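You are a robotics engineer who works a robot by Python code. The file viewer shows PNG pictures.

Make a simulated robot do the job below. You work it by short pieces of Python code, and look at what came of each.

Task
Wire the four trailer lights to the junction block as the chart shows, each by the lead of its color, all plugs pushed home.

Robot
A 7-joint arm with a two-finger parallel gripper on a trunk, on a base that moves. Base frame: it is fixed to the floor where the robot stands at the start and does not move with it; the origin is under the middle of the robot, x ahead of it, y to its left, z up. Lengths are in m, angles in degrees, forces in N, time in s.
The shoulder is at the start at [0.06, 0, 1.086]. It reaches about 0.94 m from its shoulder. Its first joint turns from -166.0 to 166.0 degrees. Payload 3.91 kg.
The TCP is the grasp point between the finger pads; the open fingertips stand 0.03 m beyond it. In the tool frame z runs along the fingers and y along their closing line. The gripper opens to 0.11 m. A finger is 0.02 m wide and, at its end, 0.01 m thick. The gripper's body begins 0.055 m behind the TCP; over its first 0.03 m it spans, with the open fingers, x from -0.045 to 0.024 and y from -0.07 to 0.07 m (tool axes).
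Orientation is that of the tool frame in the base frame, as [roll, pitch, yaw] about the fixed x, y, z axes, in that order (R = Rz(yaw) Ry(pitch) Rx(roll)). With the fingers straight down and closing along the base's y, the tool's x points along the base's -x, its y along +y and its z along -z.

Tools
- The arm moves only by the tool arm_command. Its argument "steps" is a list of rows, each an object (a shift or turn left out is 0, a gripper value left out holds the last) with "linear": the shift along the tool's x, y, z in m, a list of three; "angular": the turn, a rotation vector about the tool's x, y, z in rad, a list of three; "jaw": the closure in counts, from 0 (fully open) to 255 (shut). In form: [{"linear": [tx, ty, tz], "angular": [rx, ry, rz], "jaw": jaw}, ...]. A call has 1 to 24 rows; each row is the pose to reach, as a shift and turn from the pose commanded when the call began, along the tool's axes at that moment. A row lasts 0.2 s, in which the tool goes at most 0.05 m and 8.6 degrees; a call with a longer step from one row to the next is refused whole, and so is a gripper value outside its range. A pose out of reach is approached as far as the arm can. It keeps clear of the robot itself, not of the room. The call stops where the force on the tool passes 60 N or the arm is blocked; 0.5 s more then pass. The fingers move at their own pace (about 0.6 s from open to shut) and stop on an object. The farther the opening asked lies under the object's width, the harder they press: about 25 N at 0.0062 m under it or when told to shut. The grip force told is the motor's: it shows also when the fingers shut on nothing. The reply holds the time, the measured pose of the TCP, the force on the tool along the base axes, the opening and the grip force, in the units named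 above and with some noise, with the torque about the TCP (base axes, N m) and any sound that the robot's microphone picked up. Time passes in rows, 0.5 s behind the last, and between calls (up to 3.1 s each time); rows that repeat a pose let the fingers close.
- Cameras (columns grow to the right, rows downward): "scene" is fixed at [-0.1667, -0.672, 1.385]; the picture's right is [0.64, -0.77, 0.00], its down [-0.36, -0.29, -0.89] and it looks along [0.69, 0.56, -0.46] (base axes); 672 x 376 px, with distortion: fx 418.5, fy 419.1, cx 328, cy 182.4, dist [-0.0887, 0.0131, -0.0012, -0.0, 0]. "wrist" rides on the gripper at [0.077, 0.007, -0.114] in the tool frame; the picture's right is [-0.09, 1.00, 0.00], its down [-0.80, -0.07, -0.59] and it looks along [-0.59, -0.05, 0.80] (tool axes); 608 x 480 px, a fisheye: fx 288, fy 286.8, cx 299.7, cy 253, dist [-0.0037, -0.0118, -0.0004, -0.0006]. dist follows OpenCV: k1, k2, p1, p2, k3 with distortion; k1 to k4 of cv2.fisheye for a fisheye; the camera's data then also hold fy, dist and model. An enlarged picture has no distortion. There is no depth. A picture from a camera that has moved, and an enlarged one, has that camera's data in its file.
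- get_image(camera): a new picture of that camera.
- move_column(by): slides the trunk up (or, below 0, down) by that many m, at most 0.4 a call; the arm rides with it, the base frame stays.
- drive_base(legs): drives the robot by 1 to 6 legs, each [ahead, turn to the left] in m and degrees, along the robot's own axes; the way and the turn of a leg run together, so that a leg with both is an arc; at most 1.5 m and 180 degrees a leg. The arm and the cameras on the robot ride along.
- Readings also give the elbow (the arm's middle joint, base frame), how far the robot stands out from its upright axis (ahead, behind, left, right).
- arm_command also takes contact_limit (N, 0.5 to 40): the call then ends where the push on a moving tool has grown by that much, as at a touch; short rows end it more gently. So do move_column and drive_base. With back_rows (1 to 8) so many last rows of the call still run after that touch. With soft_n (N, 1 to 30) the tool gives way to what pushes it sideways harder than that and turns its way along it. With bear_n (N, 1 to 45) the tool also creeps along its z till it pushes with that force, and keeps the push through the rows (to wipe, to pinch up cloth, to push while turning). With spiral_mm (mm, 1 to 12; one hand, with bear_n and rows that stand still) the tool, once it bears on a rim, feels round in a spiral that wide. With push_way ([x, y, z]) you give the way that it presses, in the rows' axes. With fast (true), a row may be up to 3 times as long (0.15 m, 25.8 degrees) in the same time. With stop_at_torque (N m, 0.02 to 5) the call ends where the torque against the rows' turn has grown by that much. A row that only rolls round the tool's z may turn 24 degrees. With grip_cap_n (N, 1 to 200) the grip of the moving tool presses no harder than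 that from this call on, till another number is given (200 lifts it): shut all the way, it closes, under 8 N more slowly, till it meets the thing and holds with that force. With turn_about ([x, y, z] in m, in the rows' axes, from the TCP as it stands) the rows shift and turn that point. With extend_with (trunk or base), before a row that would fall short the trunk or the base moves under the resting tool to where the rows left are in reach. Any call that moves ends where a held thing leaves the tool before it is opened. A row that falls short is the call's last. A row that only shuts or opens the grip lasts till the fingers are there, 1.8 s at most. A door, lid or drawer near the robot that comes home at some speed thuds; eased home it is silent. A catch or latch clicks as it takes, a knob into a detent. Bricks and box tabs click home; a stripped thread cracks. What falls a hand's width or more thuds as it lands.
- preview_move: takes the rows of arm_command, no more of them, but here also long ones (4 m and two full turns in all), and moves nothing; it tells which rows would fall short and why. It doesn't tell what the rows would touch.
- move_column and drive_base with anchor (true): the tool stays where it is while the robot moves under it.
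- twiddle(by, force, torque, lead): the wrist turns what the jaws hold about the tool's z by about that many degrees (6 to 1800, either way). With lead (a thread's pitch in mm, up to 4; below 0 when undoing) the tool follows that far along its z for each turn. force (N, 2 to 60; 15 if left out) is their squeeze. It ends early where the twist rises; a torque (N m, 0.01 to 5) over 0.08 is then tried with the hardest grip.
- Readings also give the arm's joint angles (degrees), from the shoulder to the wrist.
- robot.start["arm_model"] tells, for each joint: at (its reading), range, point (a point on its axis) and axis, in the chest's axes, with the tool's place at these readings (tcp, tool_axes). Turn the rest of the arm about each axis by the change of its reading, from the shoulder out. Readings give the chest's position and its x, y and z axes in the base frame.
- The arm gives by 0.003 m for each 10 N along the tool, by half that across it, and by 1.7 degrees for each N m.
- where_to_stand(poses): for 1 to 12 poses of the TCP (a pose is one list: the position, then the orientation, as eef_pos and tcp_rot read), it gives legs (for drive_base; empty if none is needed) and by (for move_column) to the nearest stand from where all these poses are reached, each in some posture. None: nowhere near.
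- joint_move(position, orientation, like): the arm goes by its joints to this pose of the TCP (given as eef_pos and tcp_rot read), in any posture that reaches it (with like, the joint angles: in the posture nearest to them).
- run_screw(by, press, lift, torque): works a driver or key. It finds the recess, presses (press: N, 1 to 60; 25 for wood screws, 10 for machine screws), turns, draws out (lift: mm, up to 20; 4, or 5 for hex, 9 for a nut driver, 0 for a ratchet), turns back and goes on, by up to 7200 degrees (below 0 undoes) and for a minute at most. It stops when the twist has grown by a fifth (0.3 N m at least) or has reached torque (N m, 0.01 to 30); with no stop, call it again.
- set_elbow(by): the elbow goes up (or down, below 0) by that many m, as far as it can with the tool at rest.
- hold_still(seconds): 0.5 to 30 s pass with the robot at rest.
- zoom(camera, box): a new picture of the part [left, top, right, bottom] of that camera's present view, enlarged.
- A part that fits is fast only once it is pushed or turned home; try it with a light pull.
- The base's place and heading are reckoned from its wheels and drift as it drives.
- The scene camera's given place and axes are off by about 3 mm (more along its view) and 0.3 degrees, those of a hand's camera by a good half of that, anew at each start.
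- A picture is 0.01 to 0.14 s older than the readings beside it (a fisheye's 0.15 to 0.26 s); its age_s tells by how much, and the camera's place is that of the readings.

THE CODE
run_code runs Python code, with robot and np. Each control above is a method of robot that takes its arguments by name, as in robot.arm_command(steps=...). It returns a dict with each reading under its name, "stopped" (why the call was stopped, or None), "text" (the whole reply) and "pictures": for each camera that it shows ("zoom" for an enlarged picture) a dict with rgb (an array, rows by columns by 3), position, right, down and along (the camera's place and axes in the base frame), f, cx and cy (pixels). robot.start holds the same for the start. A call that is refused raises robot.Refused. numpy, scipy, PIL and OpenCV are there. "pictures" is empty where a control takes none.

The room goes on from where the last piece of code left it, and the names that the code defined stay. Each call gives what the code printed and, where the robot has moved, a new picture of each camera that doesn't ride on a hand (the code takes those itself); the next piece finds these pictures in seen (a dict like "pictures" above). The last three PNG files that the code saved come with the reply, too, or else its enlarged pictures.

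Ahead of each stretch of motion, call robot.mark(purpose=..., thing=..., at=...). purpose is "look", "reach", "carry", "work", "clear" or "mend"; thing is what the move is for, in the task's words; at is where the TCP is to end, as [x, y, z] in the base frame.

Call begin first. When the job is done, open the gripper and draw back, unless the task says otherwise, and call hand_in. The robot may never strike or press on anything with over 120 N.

Request:
begin()

```text
The code runs in /workdir/runs/start0.
t: 0.0
eef_pos: [0.25, -0.2438, 1.1838]
tcp_rot: [180.0, 0.0, -179.9]
ft_force: [0.0, -0.2, 0.6]
torque: [0.02, -0.01, 0.03]
gripper_width: 0.1099
grip_force: 0.1
joint angles: [-25.7, -27.4, -56.9, 119.7, -23.3, 77.2, -22.6]
elbow: [-0.069, -0.0944, 1.4314]
trunk travel left (down, up): [-0.531, 0.079]
robot x, y, heading: [0.0016, 0.0022, -0.1]
stands out: [0.3, 0.25, 0.258, 0.314]
chest position: [0.0007, -0.0002, 1.0857]
chest axes: [[1.0, 0.0, 0.0], [0.0, 1.0, 0.0], [0.0, 0.0, 1.0]]
at 0 s; pictures: scene
```

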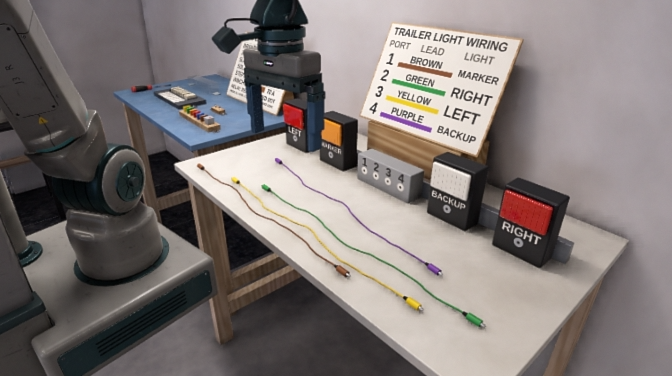

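```python
import cv2, json
from PIL import Image
print(robot.start.keys())
print(robot.start['text'])
print(robot.start['arm_model'])
def save(p,name):
    Image.fromarray(np.asarray(p['rgb']).astype(np.uint8)).save(name)
w=robot.get_image(camera='wrist')
print(w['text'])
p=w['pictures']['wrist']; save(p,'w0.png')
print({k:v for k,v in p.items() if k!='rgb'})
z=robot.zoom(camera='scene',box=[340,10,540,160]); save(z['pictures']['zoom'],'z0.png')
print({k:v for k,v in z['pictures']['zoom'].items() if k!='rgb'}, z['pictures']['zoom']['rgb'].shape)
z=robot.zoom(camera='scene',box=[260,90,460,240]); save(z['pictures']['zoom'],'z1.png')
```

```text
dict_keys(['stopped', 'text', 't', 'eef_pos', 'tcp_rot', 'ft_force', 'torque', 'gripper_width', 'grip_force', 'joint angles', 'elbow', 'trunk travel left (down, up)', 'robot x, y, heading', 'stands out', 'chest position', 'chest axes', 'pictures', 'arm_model'])
t: 0.0
eef_pos: [0.25, -0.2438, 1.1838]
tcp_rot: [180.0, 0.0, -179.9]
ft_force: [0.0, -0.2, 0.6]
torque: [0.02, -0.01, 0.03]
gripper_width: 0.1099
grip_force: 0.1
joint angles: [-25.7, -27.4, -56.9, 119.7, -23.3, 77.2, -22.6]
elbow: [-0.069, -0.0944, 1.4314]
trunk travel left (down, up): [-0.531, 0.079]
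robot x, y, heading: [0.0016, 0.0022, -0.1]
stands out: [0.3, 0.25, 0.258, 0.314]
chest position: [0.0007, -0.0002, 1.0857]
chest axes: [[1.0, 0.0, 0.0], [0.0, 1.0, 0.0], [0.0, 0.0, 1.0]]
{'at': [-25.69, -27.42, -56.93, 119.71, -23.32, 77.19, -22.59], 'range': [[-164.0, 164.0], [-84.0, 118.0], [-147.0, 147.0], [2.0, 147.0], [-164.0, 164.0], [-115.0, 115.0], [-172.0, 172.0]], 'point': [[0.06, 0.0, -0.1599], [0.06, 0.0, 0.0001], [0.0127, -0.0227, 0.1013], [-0.0674, -0.0965, 0.3469], [0.0348, -0.1552, 0.3559], [0.249, -0.2443, 0.3031], [0.249, -0.2443, 0.2331]], 'axis': [[0.0, 0.0, -1.0], [-0.4336, 0.9011, 0.0], [-0.415, -0.1997, 0.8876], [0.4337, 0.8142, 0.3859], [0.9003, -0.3745, -0.2217], [0.384, 0.9233, -0.0001], [-0.0001, -0.0001, -1.0]], 'slides': [False, False, False, False, False, False, False], 'tcp': [0.249, -0.2443, 0.0981], 'tool_axes': [[-1.0, 0.0, 0.0001], [0.0, 1.0, -0.0001], [-0.0001, -0.0001, -1.0]]}
taken
{'position': array([ 0.1729, -0.237 ,  1.2995]), 'right': array([0.0864, 0.9962, 0.0015]), 'down': array([ 0.8009, -0.0703,  0.5946]), 'along': array([ 0.5925, -0.0501, -0.804 ]), 'f': 288.0, 'cx': 299.7, 'cy': 253.0, 'fy': 286.8, 'dist': array([-0.0037, -0.0118, -0.0004, -0.0006]), 'model': 'fisheye', 'age_s': 0.218}
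{'position': array([-0.1667, -0.672 ,  1.385 ]), 'right': array([ 0.6359, -0.7718,  0.    ]), 'down': array([-0.3556, -0.293 , -0.8875]), 'along': array([ 0.685 ,  0.5644, -0.4608]), 'f': 1012.3, 'cx': 55.2, 'cy': 431.7, 'age_s': 0.11} (378, 672, 3)
at 0 s; pictures: w0.png, z0.png, z1.png
```

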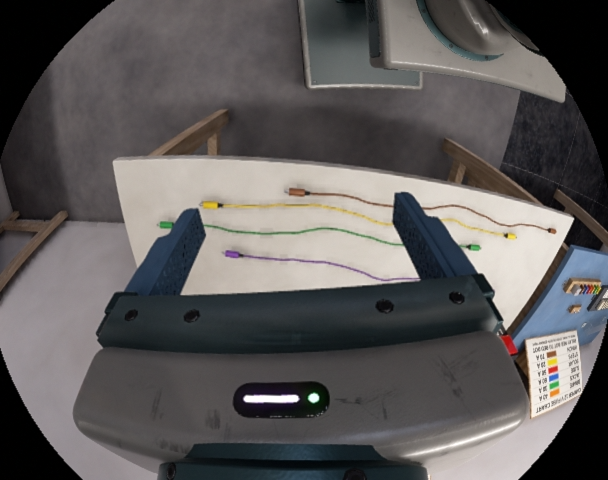

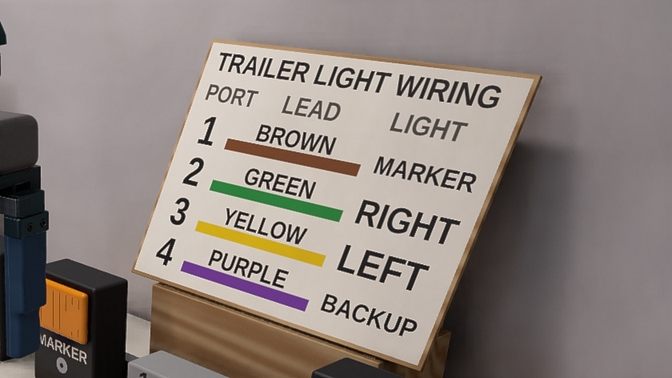

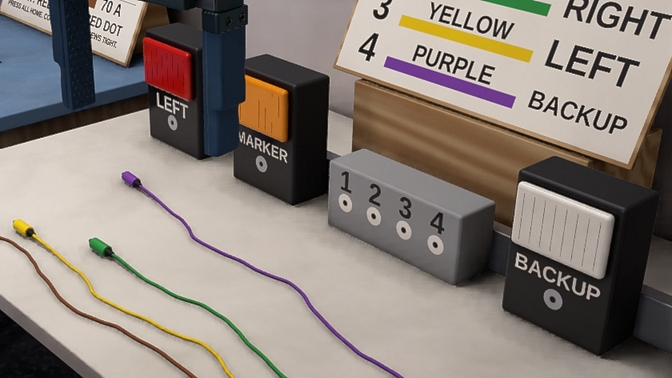

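```python
Z={}
def zoom(name,cam,box):
    z=robot.zoom(camera=cam,box=box)['pictures']['zoom']; Z[name]=z; save(z,name+'.png'); 
    print(name,{k:v for k,v in z.items() if k in('f','cx','cy')}, z['rgb'].shape)
    return z
zoom('a','scene',[320,250,432,313]);zoom('b','scene',[392,270,504,333]);zoom('c','scene',[185,145,297,208]);
```

```text
a {'f': 2441.2, 'cx': 51.5, 'cy': -395.1} (378, 672, 3)
b {'f': 2362.2, 'cx': -356.9, 'cy': -497.0} (378, 672, 3)
c {'f': 2476.2, 'cx': 855.1, 'cy': 223.4} (378, 672, 3)
at 0 s; pictures: a.png, b.png, c.png
```

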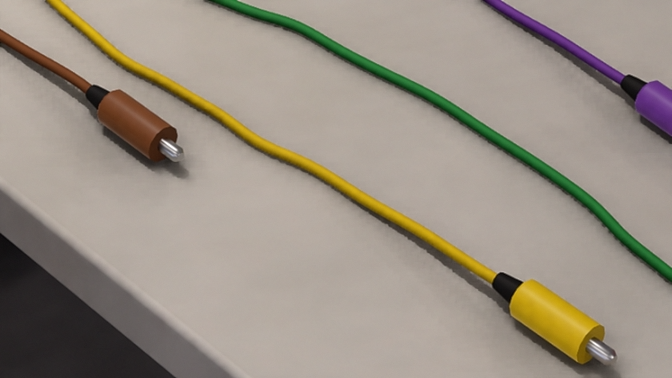

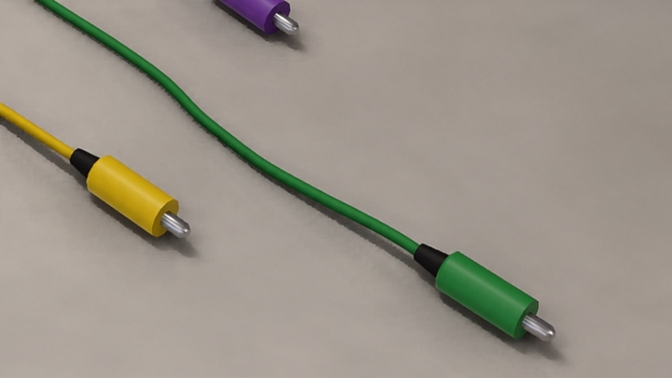

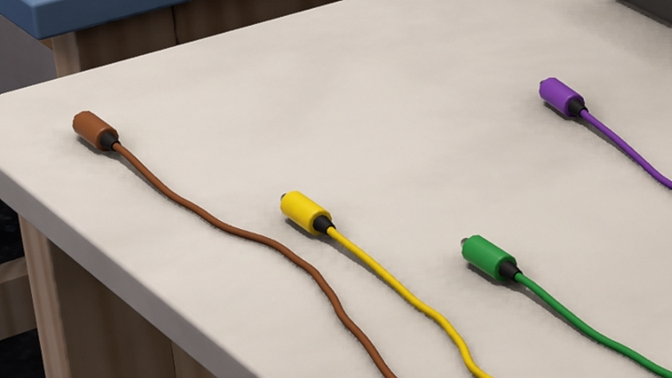

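```python
zoom('d','scene',[268,105,380,168]);zoom('e','scene',[345,145,457,208]);zoom('f','scene',[425,185,565,270]);
```

```text
d {'f': 2500.5, 'cx': 359.9, 'cy': 463.3} (378, 672, 3)
e {'f': 2484.1, 'cx': -100.8, 'cy': 223.8} (378, 672, 3)
f {'f': 1795.2, 'cx': -398.7, 'cy': -11.3} (378, 672, 3)
at 0 s; pictures: d.png, e.png, f.png
```

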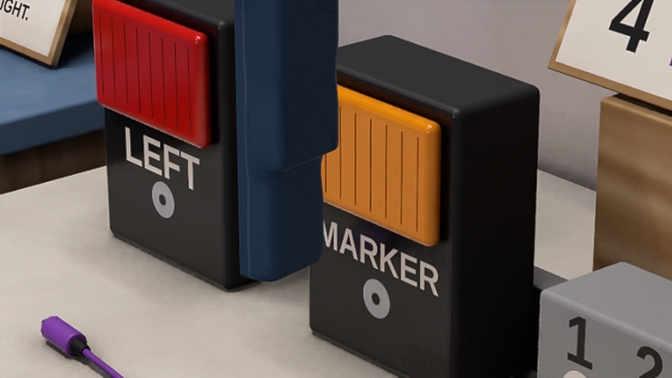

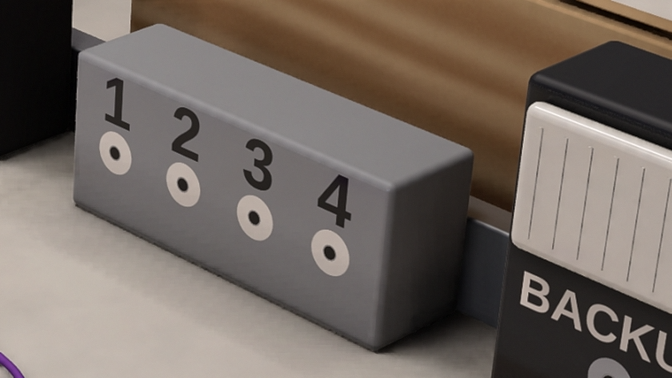

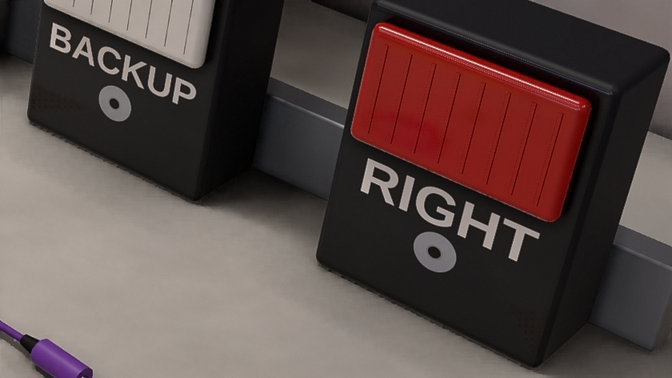

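```python
zoom('wa','wrist',[140,150,320,290]);zoom('wb','wrist',[450,180,590,290]);zoom('g','scene',[400,240,512,303])
```

```text
wa {'f': 833.1, 'cx': 546.2, 'cy': 420.1} (608, 608, 3)
wb {'f': 524.3, 'cx': -302.9, 'cy': 362.7} (608, 608, 3)
g {'f': 2397.8, 'cx': -412.0, 'cy': -331.1} (378, 672, 3)
at 0 s; pictures: wa.png, wb.png, g.png
```

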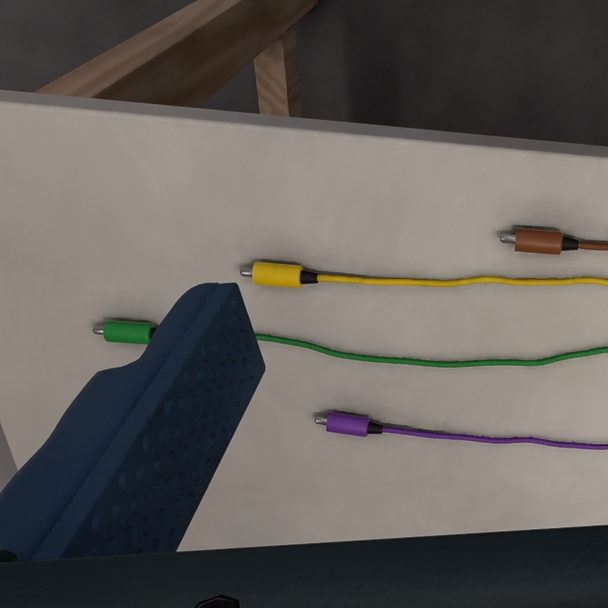

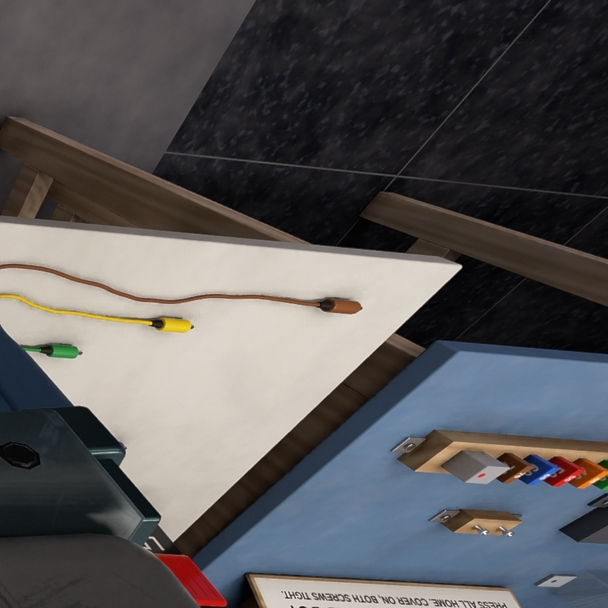

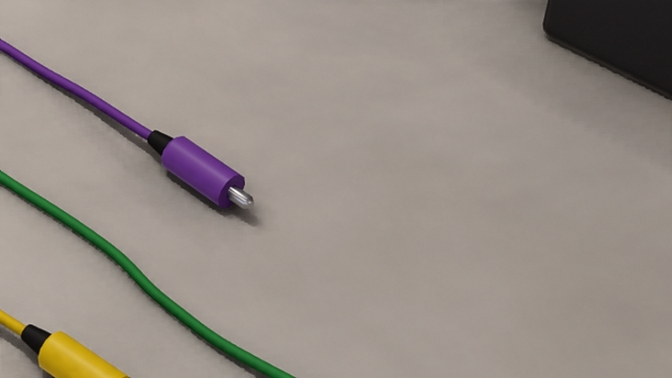

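```python
np.set_printoptions(precision=4,suppress=True,linewidth=150)
def ray(p,u,v):
    if p.get('model')=='fisheye':
        K=np.array([[p['f'],0,p['cx']],[0,p['fy'],p['cy']],[0,0,1]])
        x,y=cv2.fisheye.undistortPoints(np.array([[[u,v]]],float),K,np.array(p['dist'],float))[0,0]
    elif 'dist' in p and p['dist'] is not None:
        K=np.array([[p['f'],0,p['cx']],[0,p['fy'],p['cy']],[0,0,1]])
        x,y=cv2.undistortPoints(np.array([[[u,v]]],float),K,np.array(p['dist'],float))[0,0]
    else:
        x=(u-p['cx'])/p['f'];y=(v-p['cy'])/p.get('fy',p['f'])
    d=x*np.array(p['right'])+y*np.array(p['down'])+np.array(p['along'])
    return np.array(p['position'],float),d/np.linalg.norm(d)
def tri(*rs):
    A=np.zeros((3,3));b=np.zeros(3)
    for o,d in rs:
        M=np.eye(3)-np.outer(d,d);A+=M;b+=M@o
    X=np.linalg.solve(A,b)
    return X,[round(float(np.linalg.norm(np.cross(X-o,d))),4) for o,d in rs]
def onz(r,z):
    o,d=r;return o+d*(z-o[2])/d[2]
def proj(p,X):
    q=np.asarray(X,float)-p['position']
    Rm=np.array([p['right'],p['down'],p['along']]).T
    c=np.linalg.solve(Rm,q)
    if p.get('model')=='fisheye':
        K=np.array([[p['f'],0,p['cx']],[0,p['fy'],p['cy']],[0,0,1]])
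        return cv2.fisheye.projectPoints(c.reshape(1,1,3),np.zeros(3),np.zeros(3),K,np.array(p['dist'],float))[0].ravel()
    if 'dist' in p and p['dist'] is not None:
        K=np.array([[p['f'],0,p['cx']],[0,p['fy'],p['cy']],[0,0,1]])
        return cv2.projectPoints(c.reshape(1,1,3),np.zeros(3),np.zeros(3),K,np.array(p['dist'],float))[0].ravel()
    return np.array([p['cx']+p['f']*c[0]/c[2],p['cy']+p['f']*c[1]/c[2]])
print('brown R',tri(ray(Z['a'],137,125),ray(Z['wa'],538,241)))
print('yel R',tri(ray(Z['a'],557,320),ray(Z['wa'],276,274)))
print('grn R',tri(ray(Z['b'],487,295),ray(Z['wa'],127,332)))
print('pur R',tri(ray(Z['g'],203,172),ray(Z['wa'],347,424)))
print('brown L',tri(ray(Z['c'],95,130),ray(Z['wb'],343,306)))
print('yel L',tri(ray(Z['c'],305,213),ray(Z['wb'],175,325)))
print('grn L',tri(ray(Z['c'],488,258),ray(Z['wb'],63,351)))
print(Z['wa'].keys())
```

```text
brown R (array([ 0.3869, -0.2587,  0.8185]), [0.0027, 0.0027])
yel R (array([ 0.3923, -0.4242,  0.8232]), [0.0029, 0.0029])
grn R (array([ 0.4237, -0.5321,  0.8246]), [0.0033, 0.0033])
pur R (array([ 0.5119, -0.4068,  0.8217]), [0.0036, 0.0036])
brown L (array([0.5323, 0.4573, 0.7913]), [0.0005, 0.0005])
yel L (array([0.5386, 0.2794, 0.7945]), [0.0012, 0.0012])
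grn L (array([0.5575, 0.1583, 0.8021]), [0.0026, 0.0026])
dict_keys(['position', 'right', 'down', 'along', 'f', 'cx', 'cy', 'age_s', 'rgb'])
at 0 s; pictures: none, as the robot has not moved
```

```python
zt=0.812
pts={'LEFT bl':('d',111,233),'LEFT br':('d',226,291),'MARK bl':('d',310,333),'J bl':('e',75,205),'J br':('e',378,351),'J back r':('e',458,303),'B bl':('f',28,122),'B br':('f',197,200),'R bl':('f',316,261),'R br':('f',538,367)}
P={k:onz(ray(Z[n],u,v),zt) for k,(n,u,v) in pts.items()}
for k in P: print(k,P[k])
F=np.array([P[k][:2] for k in P if 'back' not in k]); c=F.mean(0); U,S,Vt=np.linalg.svd(F-c); n=Vt[1]*np.sign(Vt[1][0]); print(c,n,np.degrees(np.arctan2(n[1],n[0])),(F-c)@n)
def onplane(r,c,n):
    o,d=r; return o+d*((c-o)@n)/(d@n)
c3=np.r_[c,0];n3=np.r_[n,0]
for k,(nm,u,v) in {'LEFT':('d',163,199),'MARKER':('d',376,298),'1':('e',115,153),'2':('e',183,185),'3':('e',254,218),'4':('e',330,253),'BACKUP':('f',114,103),'RIGHT':('f',434,252),'Jtop':('e',390,187),'Mtop':('d',455,110),'Btop':('e',530,77)}.items():
    print(k,onplane(ray(Z[nm],u,v),c3,n3))
for k,(nm,a,b,cc) in {'brownR':('wa',(500,238),(515,239),(562,242)),'yelR':('wa',(239,271),(253,272),(301,276))}.items():
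    A,B,C=[onz(ray(Z[nm],*q),0.819) for q in (a,b,cc)]
    print(k,A,B,C,np.linalg.norm(A-B),np.linalg.norm(B-C))
print(np.linalg.norm(onz(ray(Z['wa'],276,262),.819)-onz(ray(Z['wa'],274,286),.819)))
for k,(nm,u,v) in {'brownL':('c',95,130),'yelL':('c',305,213),'grnL':('c',488,258),'purL':('c',561,97),'brownR':('a',137,125),'yelR':('a',557,320),'grnR':('b',487,295),'purR':('g',203,172)}.items(): print(k,onz(ray(Z[nm],u,v),0.819))
zoom('h','scene',[200,0,350,140]);zoom('wc','wrist',[90,150,520,420])
```

```text
LEFT bl [0.8226 0.3381 0.812 ]
LEFT br [0.8017 0.2254 0.812 ]
MARK bl [0.7882 0.1505 0.812 ]
J bl [ 0.7579 -0.0259  0.812 ]
J br [ 0.7267 -0.2185  0.812 ]
J back r [ 0.7901 -0.2251  0.812 ]
B bl [ 0.7142 -0.2812  0.812 ]
B br [ 0.6991 -0.3944  0.812 ]
R bl [ 0.6842 -0.4673  0.812 ]
R br [ 0.6664 -0.5836  0.812 ]
[ 0.7401 -0.1397] [ 0.9861 -0.1663] -9.572895992778413 [ 0.0019  0.     -0.0009 -0.0014 -0.0001 -0.002   0.002  -0.0006  0.0011]
LEFT [0.8113 0.2822 0.8513]
MARKER [0.78   0.097  0.8507]
1 [ 0.7551 -0.0508  0.85  ]
2 [ 0.7475 -0.0961  0.8497]
3 [ 0.7399 -0.1411  0.8495]
4 [ 0.7322 -0.1867  0.8496]
BACKUP [ 0.7072 -0.3352  0.8494]
RIGHT [ 0.6754 -0.5237  0.8486]
Jtop [ 0.7273 -0.2159  0.8945]
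Mtop [0.7703 0.0392 0.9712]
Btop [ 0.7166 -0.2792  0.9692]
brownR [ 0.3852 -0.2833  0.819 ] [ 0.3866 -0.2741  0.819 ] [ 0.3912 -0.2453  0.819 ] 0.009270575371491266 0.029136067660423193
yelR [ 0.393  -0.4505  0.819 ] [ 0.3945 -0.4419  0.819 ] [ 0.3999 -0.4124  0.819 ] 0.0087409483449555 0.030042135271269393
0.017363982726648377
brownL [0.4998 0.404  0.819 ]
yelL [0.5085 0.2407 0.819 ]
grnL [0.5339 0.135  0.819 ]
purL [0.6883 0.2421 0.819 ]
brownR [ 0.3833 -0.2584  0.819 ]
yelR [ 0.3928 -0.4217  0.819 ]
grnR [ 0.4251 -0.5299  0.819 ]
purR [ 0.5099 -0.4052  0.819 ]
h {'f': 1096.7, 'cx': 478.5, 'cy': 488.5} (378, 672, 3)
wc {'f': 269.4, 'cx': 290.9, 'cy': 248.7} (608, 608, 3)
at 0 s; pictures: h.png, wc.png
```

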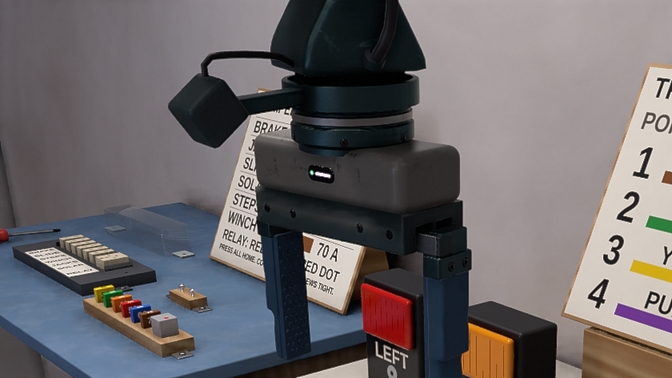

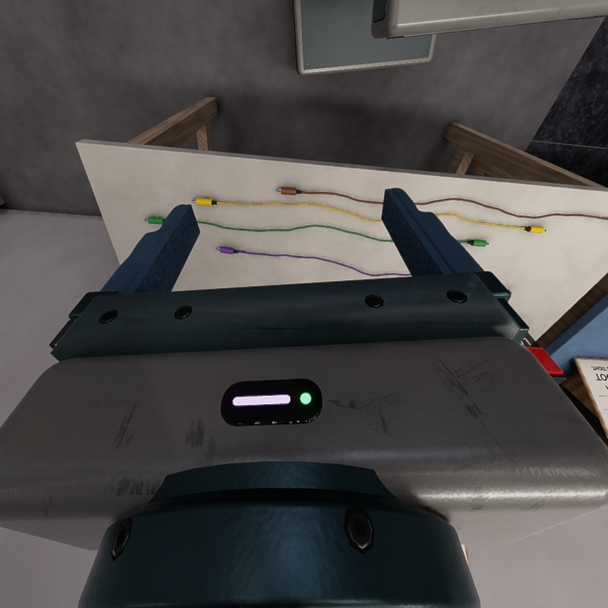

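```python
from scipy.spatial.transform import Rotation as Rot, Slerp
from scipy.optimize import least_squares
from scipy import ndimage as ndi
SOCK={'LEFT':[0.8113,0.2822,0.8513],'MARKER':[0.78,0.097,0.8507],'1':[0.7551,-0.0508,0.85],'2':[0.7475,-0.0961,0.8497],'3':[0.7399,-0.1411,0.8495],'4':[0.7322,-0.1867,0.8496],'BACKUP':[0.7072,-0.3352,0.8494],'RIGHT':[0.6754,-0.5237,0.8486]}
SOCK={k:np.array(v) for k,v in SOCK.items()}
NRM=n3.copy()
SC=robot.get_image(camera='scene')['pictures']['scene']
print({k:v for k,v in SC.items() if k!='rgb'})
def zoom_at(cam,full,X,half):
    u,v=proj(full,X); H,W=full['rgb'].shape[:2]
    hu=half; hv=half*(376/672 if cam=='scene' else 1)
    box=[int(round(max(0,u-hu))),int(round(max(0,v-hv))),int(round(min(W,u+hu))),int(round(min(H,v+hv)))]
    r=robot.zoom(camera=cam,box=box)
    return r['pictures']['zoom']
def projN(p,X):
    Rm=np.array([p['right'],p['down'],p['along']]).T
    c=np.linalg.solve(Rm,(np.asarray(X)-p['position']).reshape(-1,3).T).T
    return np.c_[p['cx']+p['f']*c[:,0]/c[:,2],p['cy']+p['f']*c[:,1]/c[:,2]]
def samp(img,uv):
    return ndi.map_coordinates(img,[uv[:,1],uv[:,0]],order=1,mode='nearest')
def ring_fit(p,X0,r0=0.0113,search=0.012):
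    g=np.asarray(p['rgb'],float).mean(2)
    e1=np.cross([0,0,1],NRM);e2=np.array([0,0,1.])
    # rectified patch
    s=0.0002;N=int((r0*1.3+search)/s)
    a,b=np.meshgrid(np.arange(-N,N+1)*s,np.arange(-N,N+1)*s)
    I=samp(g,projN(p,X0+a.reshape(-1,1)*e1+b.reshape(-1,1)*e2)).reshape(a.shape).astype(np.float32)
    M=int(r0*1.25/s);ta,tb=np.meshgrid(np.arange(-M,M+1)*s,np.arange(-M,M+1)*s);rr=np.hypot(ta,tb)
    T=((rr<r0)&(rr>0.3*r0)).astype(np.float32)
    m=cv2.matchTemplate(I,T,cv2.TM_CCOEFF_NORMED);j,i=np.unravel_index(m.argmax(),m.shape)
    C=X0+(i+M-N)*s*e1+(j+M-N)*s*e2; r=r0
    for it in range(3):
        th=np.linspace(0,2*np.pi,90,endpoint=False);rs=np.linspace(r*0.78,r*1.22,61);E=[]
        for t in th:
            d=np.cos(t)*e1+np.sin(t)*e2
            pr=samp(g,projN(p,C+rs[:,None]*d));gr=-ndi.gaussian_filter1d(pr,3,order=1)
            k=gr.argmax();w=np.clip(gr-0.5*gr[k],0,None);E.append(((w@rs)/max(w.sum(),1e-9),t,gr[k]))
        E=np.array(E);E=E[E[:,2]>0.4*np.median(E[:,2])];xy=np.c_[E[:,0]*np.cos(E[:,1]),E[:,0]*np.sin(E[:,1])]
        f=least_squares(lambda q:np.hypot(xy[:,0]-q[0],xy[:,1]-q[1])-q[2],[0,0,r],loss='cauchy',f_scale=0.0001,x_scale=1e-3,gtol=1e-15)
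        C=C+f.x[0]*e1+f.x[1]*e2;r=f.x[2]
    return dict(C=C,r=r,uv=projN(p,C)[0],score=float(m.max()),res=float(np.median(abs(f.fun))),ang=r/np.linalg.norm(C-p['position']))
OBS=[]
def camonly(p): return {k:v for k,v in p.items() if k!='rgb'}
for k in SOCK:
    z=zoom_at('scene',SC,SOCK[k],45); f=ring_fit(z,SOCK[k]); print(k,f)
    OBS.append(dict(cam='scene',name=k,p=camonly(z),uv=f['uv'],ang=f['ang']))
```

```text
{'position': array([-0.1667, -0.672 ,  1.385 ]), 'right': array([ 0.6359, -0.7718,  0.    ]), 'down': array([-0.3556, -0.293 , -0.8875]), 'along': array([ 0.685 ,  0.5644, -0.4608]), 'f': 418.5, 'cx': 328.0, 'cy': 182.4, 'fy': 419.1, 'dist': array([-0.0887,  0.0131, -0.0012, -0.    ,  0.    ]), 'model': 'radial', 'age_s': 0.11}
LEFT {'C': array([0.8114, 0.2828, 0.8508]), 'r': np.float64(0.010838297943720923), 'uv': array([336.8437, 191.3996]), 'score': 0.9379172325134277, 'res': 6.297390492347645e-05, 'ang': np.float64(0.00738546911041617)}
MARKER {'C': array([0.78  , 0.097 , 0.8507]), 'r': np.float64(0.010836503768405992), 'uv': array([333.3327, 186.9278]), 'score': 0.9375877380371094, 'res': 4.792003222163065e-05, 'ang': np.float64(0.00813827488355921)}
1 {'C': array([ 0.7551, -0.0508,  0.8502]), 'r': np.float64(0.011100730979665917), 'uv': array([337.4392, 188.1757]), 'score': 0.865683376789093, 'res': 4.6670865050358994e-05, 'ang': np.float64(0.008999191521630936)}
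2 {'C': array([ 0.7475, -0.0959,  0.85  ]), 'r': np.float64(0.011119854593159163), 'uv': array([332.665 , 186.7623]), 'score': 0.8645527362823486, 'res': 4.221783103047164e-05, 'ang': np.float64(0.0092222194399136)}
3 {'C': array([ 0.7399, -0.1413,  0.8498]), 'r': np.float64(0.011187591723331527), 'uv': array([332.5308, 187.3379]), 'score': 0.8663185238838196, 'res': 2.3199021451100234e-05, 'ang': np.float64(0.009489564927560184)}
4 {'C': array([ 0.7322, -0.1865,  0.8498]), 'r': np.float64(0.011178934404279495), 'uv': array([336.5314, 189.8233]), 'score': 0.8661354780197144, 'res': 2.6501978153006464e-05, 'ang': np.float64(0.009692653542837605)}
BACKUP {'C': array([ 0.7072, -0.3355,  0.8494]), 'r': np.float64(0.010921923402092979), 'uv': array([330.3735, 186.0926]), 'score': 0.9474880695343018, 'res': 3.896963959158697e-05, 'ang': np.float64(0.010124396218337583)}
RIGHT {'C': array([ 0.6754, -0.5238,  0.8489]), 'r': np.float64(0.010972059643618278), 'uv': array([331.9734, 185.2844]), 'score': 0.9531411528587341, 'res': 3.932122981151632e-05, 'ang': np.float64(0.010872249004200928)}
at 0 s; pictures: 022_zoom.png, 023_zoom.png, 024_zoom.png
```

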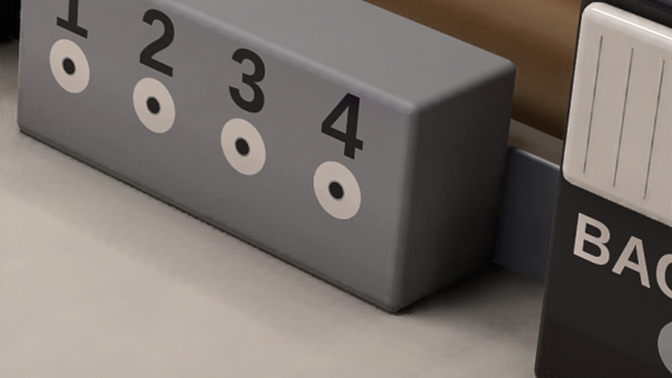

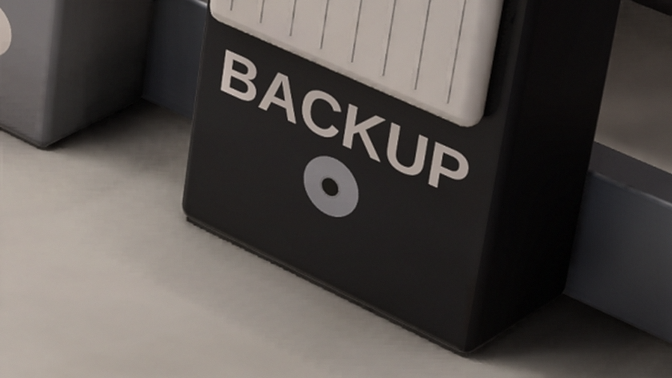

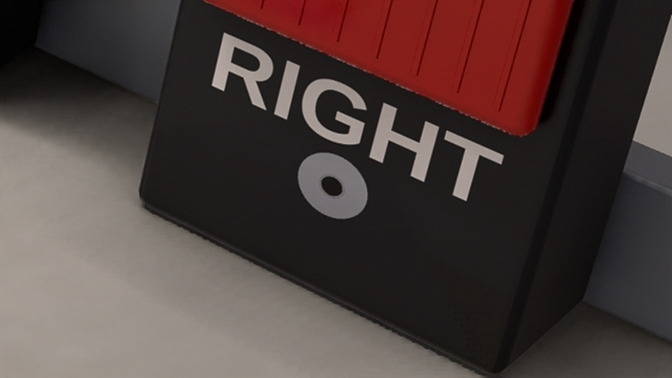

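```python
PL={'brownL':[0.4998,0.404],'yellowL':[0.5085,0.2407],'greenL':[0.5339,0.135],'purpleL':[0.6883,0.2421],'brownR':[0.3833,-0.2584],'yellowR':[0.3928,-0.4217],'greenR':[0.4251,-0.5299],'purpleR':[0.5099,-0.4052]}
PL={k:np.r_[v,0.82,np.radians(80 if k[-1]=='L' else -100)] for k,v in PL.items()}
def cmask(rgb,col):
    hsv=cv2.cvtColor(cv2.GaussianBlur(np.asarray(rgb,np.uint8),(3,3),0),cv2.COLOR_RGB2HSV).astype(int);h,s,v=hsv[...,0],hsv[...,1],hsv[...,2]
    ch=s*v/255
    if col=='purple': return (h>125)&(h<155)&(s>80)&(ch>18)
    if col=='green': return (h>45)&(h<85)&(s>80)&(ch>15)
    if col=='yellow': return (h>19)&(h<35)&(s>140)&(ch>35)
    if col=='brown': return (h>2)&(h<17)&(s>100)&(ch>20)
def plug_hull(p,X,col):
    m=cmask(p['rgb'],col).astype(np.uint8)
    pxmm=p['f']/((X-p['position'])@p['along'])*0.001
    dt=ndi.distance_transform_edt(ndi.binary_fill_holes(m))
    lab,n=ndi.label(cv2.morphologyEx(m,cv2.MORPH_OPEN,np.ones((3,3),np.uint8)));uv=projN(p,X)[0];best=None
    for i in range(1,n+1):
        mm=lab==i
        if dt[mm].max()<4*pxmm: continue
        yy,xx=np.nonzero(mm);d=np.hypot(xx.mean()-uv[0],yy.mean()-uv[1])
        if best is None or d<best[0]: best=(d,np.c_[xx,yy])
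    return cv2.convexHull(best[1].astype(np.int32))[:,0].astype(float)
DIRS=np.c_[np.cos(np.linspace(0,2*np.pi,72,endpoint=False)),np.sin(np.linspace(0,2*np.pi,72,endpoint=False))]
def cyl(c,yaw,pitch=0,r=0.008,L=0.03):
    a=np.array([np.cos(yaw)*np.cos(pitch),np.sin(yaw)*np.cos(pitch),np.sin(pitch)]);e1=np.array([-np.sin(yaw),np.cos(yaw),0]);e2=np.cross(a,e1)
    ring=r*(DIRS[:,:1]*e1+DIRS[:,1:]*e2)
    return np.r_[c+a*L/2+ring,c-a*L/2+ring]
def hull_res(p,H,pts):
    pxmm=p['f']/((pts.mean(0)-p['position'])@p['along'])*0.001
    return ((projN(p,pts)@DIRS.T).max(0)-(H@DIRS.T).max(0))/pxmm
def draw(p,ptsets,H=None):
    im=np.asarray(p['rgb'],np.uint8).copy()
    for pts in ptsets:
        cv2.polylines(im,[cv2.convexHull(np.round(projN(p,pts)).astype(np.int32))],True,(0,255,255),1)
    if H is not None: cv2.polylines(im,[H.astype(np.int32)],True,(255,0,0),1)
    return im
W0=robot.get_image(camera='wrist')['pictures']['wrist']
POBS=[];tiles=[]
for cam,full,names,half in (('scene',SC,list(PL),45),('wrist',W0,['brownL','yellowL','greenL','brownR','yellowR','purpleR'],40)):
  for k in names:
    z=zoom_at(cam,full,PL[k][:3],half);H=plug_hull(z,PL[k][:3],k[:-1])
    f=least_squares(lambda q:hull_res(z,H,cyl(np.r_[q[:2],0.82],q[2],0,q[3],q[4])),np.r_[PL[k][[0,1,3]],0.008,0.03],x_scale=[1e-3,1e-3,.05,1e-3,1e-3],loss='soft_l1',f_scale=0.3)
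    q=f.x;print(cam,k,q[:2],round(np.degrees(q[2]),1),q[3:],round(f.fun.std(),2))
    POBS.append(dict(cam=cam,name=k,p=camonly(z),H=H))
    im=draw(z,[cyl(np.r_[q[:2],0.82],q[2],0,q[3],q[4])]);u,v=H.mean(0).astype(int)
    tiles.append(cv2.getRectSubPix(im,(170,170),(float(u),float(v))))
tiles+= [tiles[0]*0]*2
Image.fromarray(np.vstack([np.hstack(tiles[i*4:i*4+4]) for i in range(4)])).save('t.png')
```

```text
scene brownL [0.4982 0.4016] 79.0 [0.0066 0.0259] 0.34
scene yellowL [0.5076 0.2396] 78.2 [0.0067 0.0269] 0.32
scene greenL [0.5333 0.1339] 79.3 [0.0067 0.0262] 0.27
scene purpleL [0.6869 0.2408] 73.3 [0.0066 0.0257] 0.35
scene brownR [ 0.3822 -0.2588] -100.9 [0.0066 0.0278] 0.21
scene yellowR [ 0.3916 -0.422 ] -100.4 [0.0067 0.0279] 0.18
scene greenR [ 0.424  -0.5298] -100.0 [0.0066 0.0279] 0.19
scene purpleR [ 0.5089 -0.4051] -106.5 [0.0066 0.0278] 0.2
wrist brownL [0.512  0.4175] 78.5 [0.0066 0.0237] 0.78
wrist yellowL [0.5207 0.2501] 78.4 [0.0068 0.0267] 0.46
wrist greenL [0.5459 0.1414] 79.2 [0.0068 0.0269] 0.35
wrist brownR [ 0.389  -0.2601] -100.0 [0.0065 0.0281] 0.19
wrist yellowR [ 0.3972 -0.4266] -100.0 [0.0067 0.0279] 0.15
wrist purpleR [ 0.5175 -0.4094] -105.2 [0.0066 0.028 ] 0.13
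at 0 s; pictures: t.png
```

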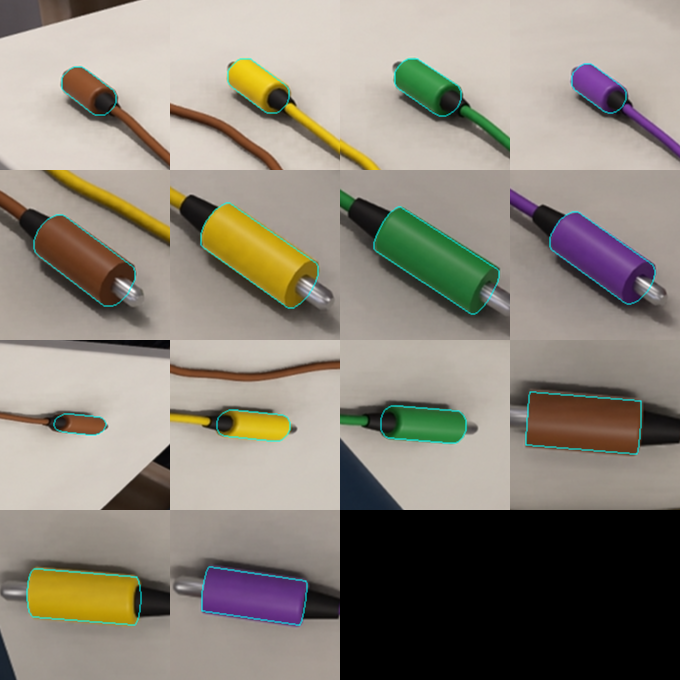

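```python
TH=np.radians(35);UP=np.array([0,0,1.])
def adir(y): return np.array([np.cos(y),np.sin(y),0])
def toolR(yaw,th=None):
    th=TH if th is None else th
    a=adir(yaw);z=np.sin(th)*a-np.cos(th)*UP;x=-np.cos(th)*a-np.sin(th)*UP
    return np.c_[x,np.cross(z,x),z]
def rpy(R): return Rot.from_matrix(R).as_euler('xyz',degrees=True)
def Rof(r): return Rot.from_euler('xyz',r['tcp_rot'],degrees=True).as_matrix()
ST=dict(p=np.array(robot.start['eef_pos']),R=Rof(robot.start),jaw=0,last=robot.start)
def jawof(w): return int(round(255*(1-w/0.11)))
def plan(ctrl,R1,jaw=None,vmax=0.042,wmax=7.8,rspan=(0,1),nmin=2,p0=None,R0=None,rv=None):
    # Bezier through control points from the commanded pose, eased at both ends
    p0=ST['p'] if p0 is None else p0;R0=ST['R'] if R0 is None else R0
    C=np.array([p0]+list(ctrl));u=np.linspace(0,1,400)
    from math import comb
    n=len(C)-1;B=sum(comb(n,i)*(u**i*(1-u)**(n-i))[:,None]*C[i] for i in range(n+1))
    if rv is None: rv=Rot.from_matrix(R0.T@R1).as_rotvec()
    w=np.clip((u-rspan[0])/(rspan[1]-rspan[0]),0,1)
    if rspan!=(0,1): w=w*w*(3-2*w)
    ds=np.maximum(np.linalg.norm(np.diff(B,axis=0),axis=1)/vmax,np.diff(w)*np.degrees(np.linalg.norm(rv))/wmax)+1e-9
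    s=np.r_[0,np.cumsum(ds)];S=s[-1]
    N=nmin
    while True:
        k=np.arange(N);v=np.minimum(1,np.minimum(k+0.6,N-1-k+0.5)/2.6)
        if v.sum()>=S: break
        N+=1
    ss=np.cumsum(v)/v.sum()*S;rows=[]
    for i,x in enumerate(ss):
        P=np.array([np.interp(x,s,B[:,j]) for j in range(3)]);ww=np.interp(x,s,w)
        row=dict(P=P,R=R0@Rot.from_rotvec(rv*ww).as_matrix())
        if jaw is not None: row['jaw']=jaw
        rows.append(row)
    return rows
def tosteps(rows,p0=None,R0=None):
    p0=ST['p'] if p0 is None else p0;R0=ST['R'] if R0 is None else R0
    out=[]
    for r in rows:
        d=dict(linear=(R0.T@(r['P']-p0)).tolist(),angular=Rot.from_matrix(R0.T@r['R']).as_rotvec().tolist())
        if 'jaw' in r: d['jaw']=int(r['jaw'])
        out.append(d)
    return out
def run(rows,verbose=True,**kw):
    for i in range(0,len(rows),24):
        ch=rows[i:i+24];r=robot.arm_command(steps=tosteps(ch),**kw);ST['last']=r
        ST['p'],ST['R']=ch[-1]['P'].copy(),ch[-1]['R'].copy()
        e=np.array(r['eef_pos'])-ST['p'];er=np.degrees(Rot.from_matrix(Rof(r)@ST['R'].T).as_rotvec())
        if verbose: print(r['text'].replace('\n',' | ').split('| elbow')[0],'| EXTRA',[l for l in r['text'].split('\n')[7:] if not l.startswith(('elbow','trunk travel','robot x','stands out','chest axes','joint angles'))],'| stopped',r['stopped'],'| err mm',e*1000,'deg',er)
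        if r['stopped'] or 'bear_n' in kw or 'soft_n' in kw:
            ST['p'],ST['R']=np.array(r['eef_pos']),Rof(r)
            if r['stopped']: break
    return r
def tcp_for(center,yaw):
    # plug centre sits 2 mm ahead of the finger-end's middle, about level with it
    R=toolR(yaw);tip=center-0.002*adir(yaw)+0.0005*UP
    return tip-0.03*R[:,2],R
YN=np.arctan2(NRM[1],NRM[0])
poses=[]
for k in PL:
    p,R=tcp_for(PL[k][:3],PL[k][3]);poses.append(list(p)+list(rpy(R)))
print(robot.where_to_stand(poses=poses)['text'])
poses2=[]
for k in SOCK:
    p,R=tcp_for(SOCK[k]-0.008*NRM,YN);poses2.append(list(p)+list(rpy(R)))
print(robot.where_to_stand(poses=poses2)['text'])
seq=[('purpleR','BACKUP'),('purpleL','4'),('greenL','2'),('greenR','RIGHT'),('yellowR','3'),('yellowL','LEFT'),('brownL','MARKER'),('brownR','1')]
for a,b in seq:
    p,R=tcp_for(PL[a][:3],PL[a][3]);p2,R2=tcp_for(SOCK[b]-0.008*NRM,YN)
    r=robot.preview_move(steps=tosteps([dict(P=p+0.06*UP,R=R),dict(P=p,R=R),dict(P=p+0.06*UP,R=R),dict(P=p2-0.05*NRM,R=R2),dict(P=p2,R=R2)]));print(a,b,r['text'])
print(r.keys())
```

```text
legs: [[0.075, 0.0]]
by: 0.0
legs: [[0.15, 0.0]]
by: 0.0
purpleR BACKUP every row is in reach
purpleL 4 every row is in reach
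greenL 2 every row is in reach
greenR RIGHT every row is in reach
yellowR 3 every row is in reach
yellowL LEFT every row is in reach
brownL MARKER every row is in reach
brownR 1 every row is in reach
dict_keys(['stopped', 'text', 'every row is in reach', 'pictures'])
at 0 s; pictures: scene
```

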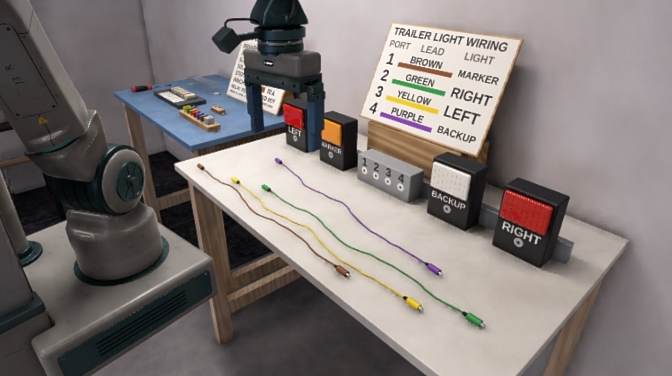

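```python
PL['purpleR'][3]=np.radians(-105.6);PL['purpleL'][3]=np.radians(73.5)
k='purpleR';c=np.array([0.514,-0.407,0.818])
p,R=tcp_for(c,PL[k][3]);pre=p-0.03*R[:,2]+0.045*UP
JOPEN=jawof(0.034)
robot.mark(purpose='reach',thing='purple lead plug',at=p.tolist())
rows=plan([ST['p']+np.array([0.15,0,0]),pre+0.12*UP,pre],R,jaw=JOPEN);print(len(rows))
r=run(rows);print(r['text'])
W=robot.get_image(camera='wrist')['pictures']['wrist'];save(W,'w.png');print(camonly(W))
z=zoom_at('wrist',W,c,60);save(z,'wz.png')
```

```text
17
t: 3.9 | eef_pos: [0.5212, -0.3736, 0.9133] | tcp_rot: [-179.9, 35.0, 74.0] | ft_force: [0.5, -0.3, -0.7] | torque: [-0.02, -0.01, 0.02] | gripper_width: 0.0341 | grip_force: 0.0 | joint angles: [-11.8, 69.0, -66.0, 93.1, 38.8, 40.1, 52.1]  | EXTRA ["joints allow a turn about the tool's z of: [140.0, -290.0]", 'chest position: [0.0007, -0.0001, 1.0856]'] | stopped None | err mm [-2.5926 -1.6732  0.6509] deg [ 0.0223  0.0788 -0.4574]
t: 3.9
eef_pos: [0.5212, -0.3736, 0.9133]
tcp_rot: [-179.9, 35.0, 74.0]
ft_force: [0.5, -0.3, -0.7]
torque: [-0.02, -0.01, 0.02]
gripper_width: 0.0341
grip_force: 0.0
joint angles: [-11.8, 69.0, -66.0, 93.1, 38.8, 40.1, 52.1]
elbow: [0.4177, 0.0392, 1.2088]
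joints allow a turn about the tool's z of: [140.0, -290.0]
trunk travel left (down, up): [-0.531, 0.079]
robot x, y, heading: [0.0016, 0.0022, -0.1]
stands out: [0.613, 0.25, 0.258, 0.405]
chest position: [0.0007, -0.0001, 1.0856]
chest axes: [[1.0, 0.0, 0.0], [0.0, 1.0, -0.0001], [0.0, 0.0001, 1.0]]
{'position': array([ 0.5638, -0.252 ,  0.962 ]), 'right': array([ 0.9387, -0.3406,  0.0521]), 'down': array([-0.1544, -0.2809,  0.9473]), 'along': array([-0.308 , -0.8973, -0.3164]), 'f': 288.0, 'cx': 299.7, 'cy': 253.0, 'fy': 286.8, 'dist': array([-0.0037, -0.0118, -0.0004, -0.0006]), 'model': 'fisheye', 'age_s': 0.221}
at 4 s; pictures: scene, w.png, wz.png
```

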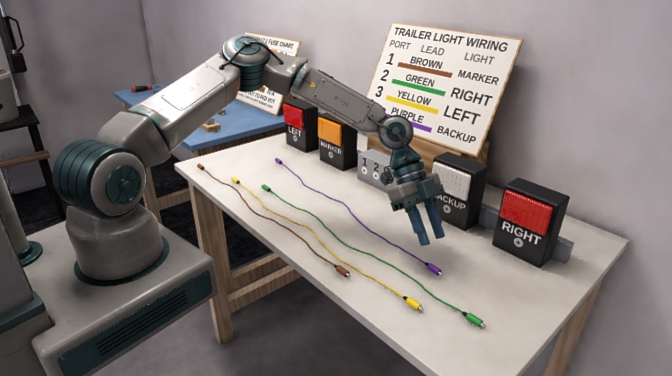

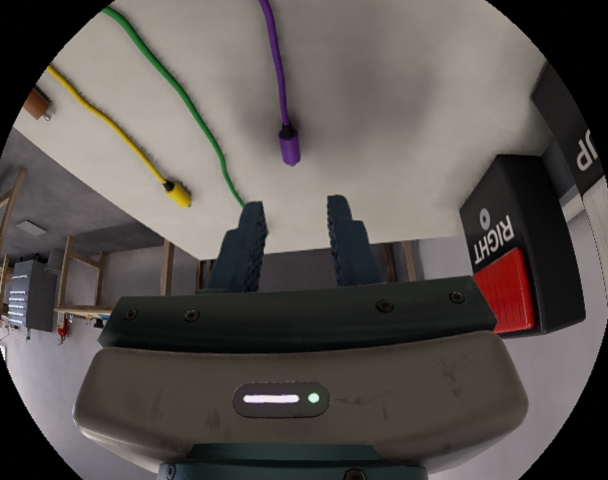

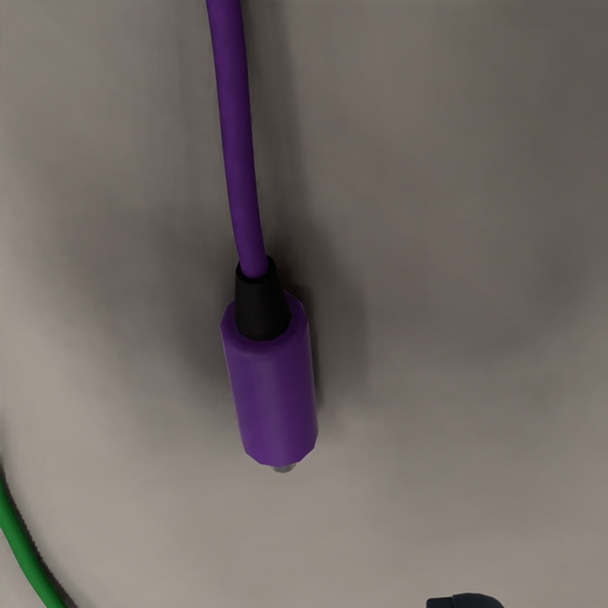

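```python
def camR(p):
    M=np.array([p['right'],p['down'],p['along']]).T;U,S,Vt=np.linalg.svd(M);return U@Vt
R0_=Rof(robot.start);MR=R0_.T@camR(W0);Mp=R0_.T@(W0['position']-np.array(robot.start['eef_pos']))
print(Mp,MR)
R1_=Rof(r);print(R1_.T@(W['position']-np.array(r['eef_pos'])),R1_.T@camR(W))
g=robot.get_image(camera='wrist');print(g.keys());W=g['pictures']['wrist'];print(camonly(W))
for i in range(3): print(robot.get_image(camera='wrist')['pictures']['wrist']['position'])
print(W0['position'],Z['wa']['position'],[o['p']['position'] for o in POBS if o['cam']=='wrist'])
print(ST['p'],rpy(ST['R']))
```

```text
[ 0.0771  0.0069 -0.1157] [[-0.0881 -0.8008 -0.5924]
 [ 0.9961 -0.0717 -0.0512]
 [-0.0015 -0.5946  0.804 ]]
[ 0.0774  0.0072 -0.1137] [[-0.0861 -0.7994 -0.5946]
 [ 0.9963 -0.0721 -0.0473]
 [-0.005  -0.5965  0.8026]]
dict_keys(['stopped', 'text', 'taken', 'pictures'])
{'position': array([ 0.5638, -0.252 ,  0.962 ]), 'right': array([ 0.9387, -0.3406,  0.0521]), 'down': array([-0.1544, -0.2809,  0.9473]), 'along': array([-0.308 , -0.8973, -0.3164]), 'f': 288.0, 'cx': 299.7, 'cy': 253.0, 'fy': 286.8, 'dist': array([-0.0037, -0.0118, -0.0004, -0.0006]), 'model': 'fisheye', 'age_s': 0.221}
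[ 0.5638 -0.252   0.962 ]
[ 0.5638 -0.252   0.962 ]
[ 0.5638 -0.252   0.962 ]
[ 0.1729 -0.237   1.2995] [ 0.1729 -0.237   1.2995] [array([ 0.1729, -0.237 ,  1.2995]), array([ 0.1729, -0.237 ,  1.2995]), array([ 0.1729, -0.237 ,  1.2995]), array([ 0.1729, -0.237 ,  1.2995]), array([ 0.1729, -0.237 ,  1.2995]), array([ 0.1729, -0.237 ,  1.2995])]
[ 0.5238 -0.3719  0.9126] [180.   35.   74.4]
at 4 s; pictures: none, as the robot has not moved
```

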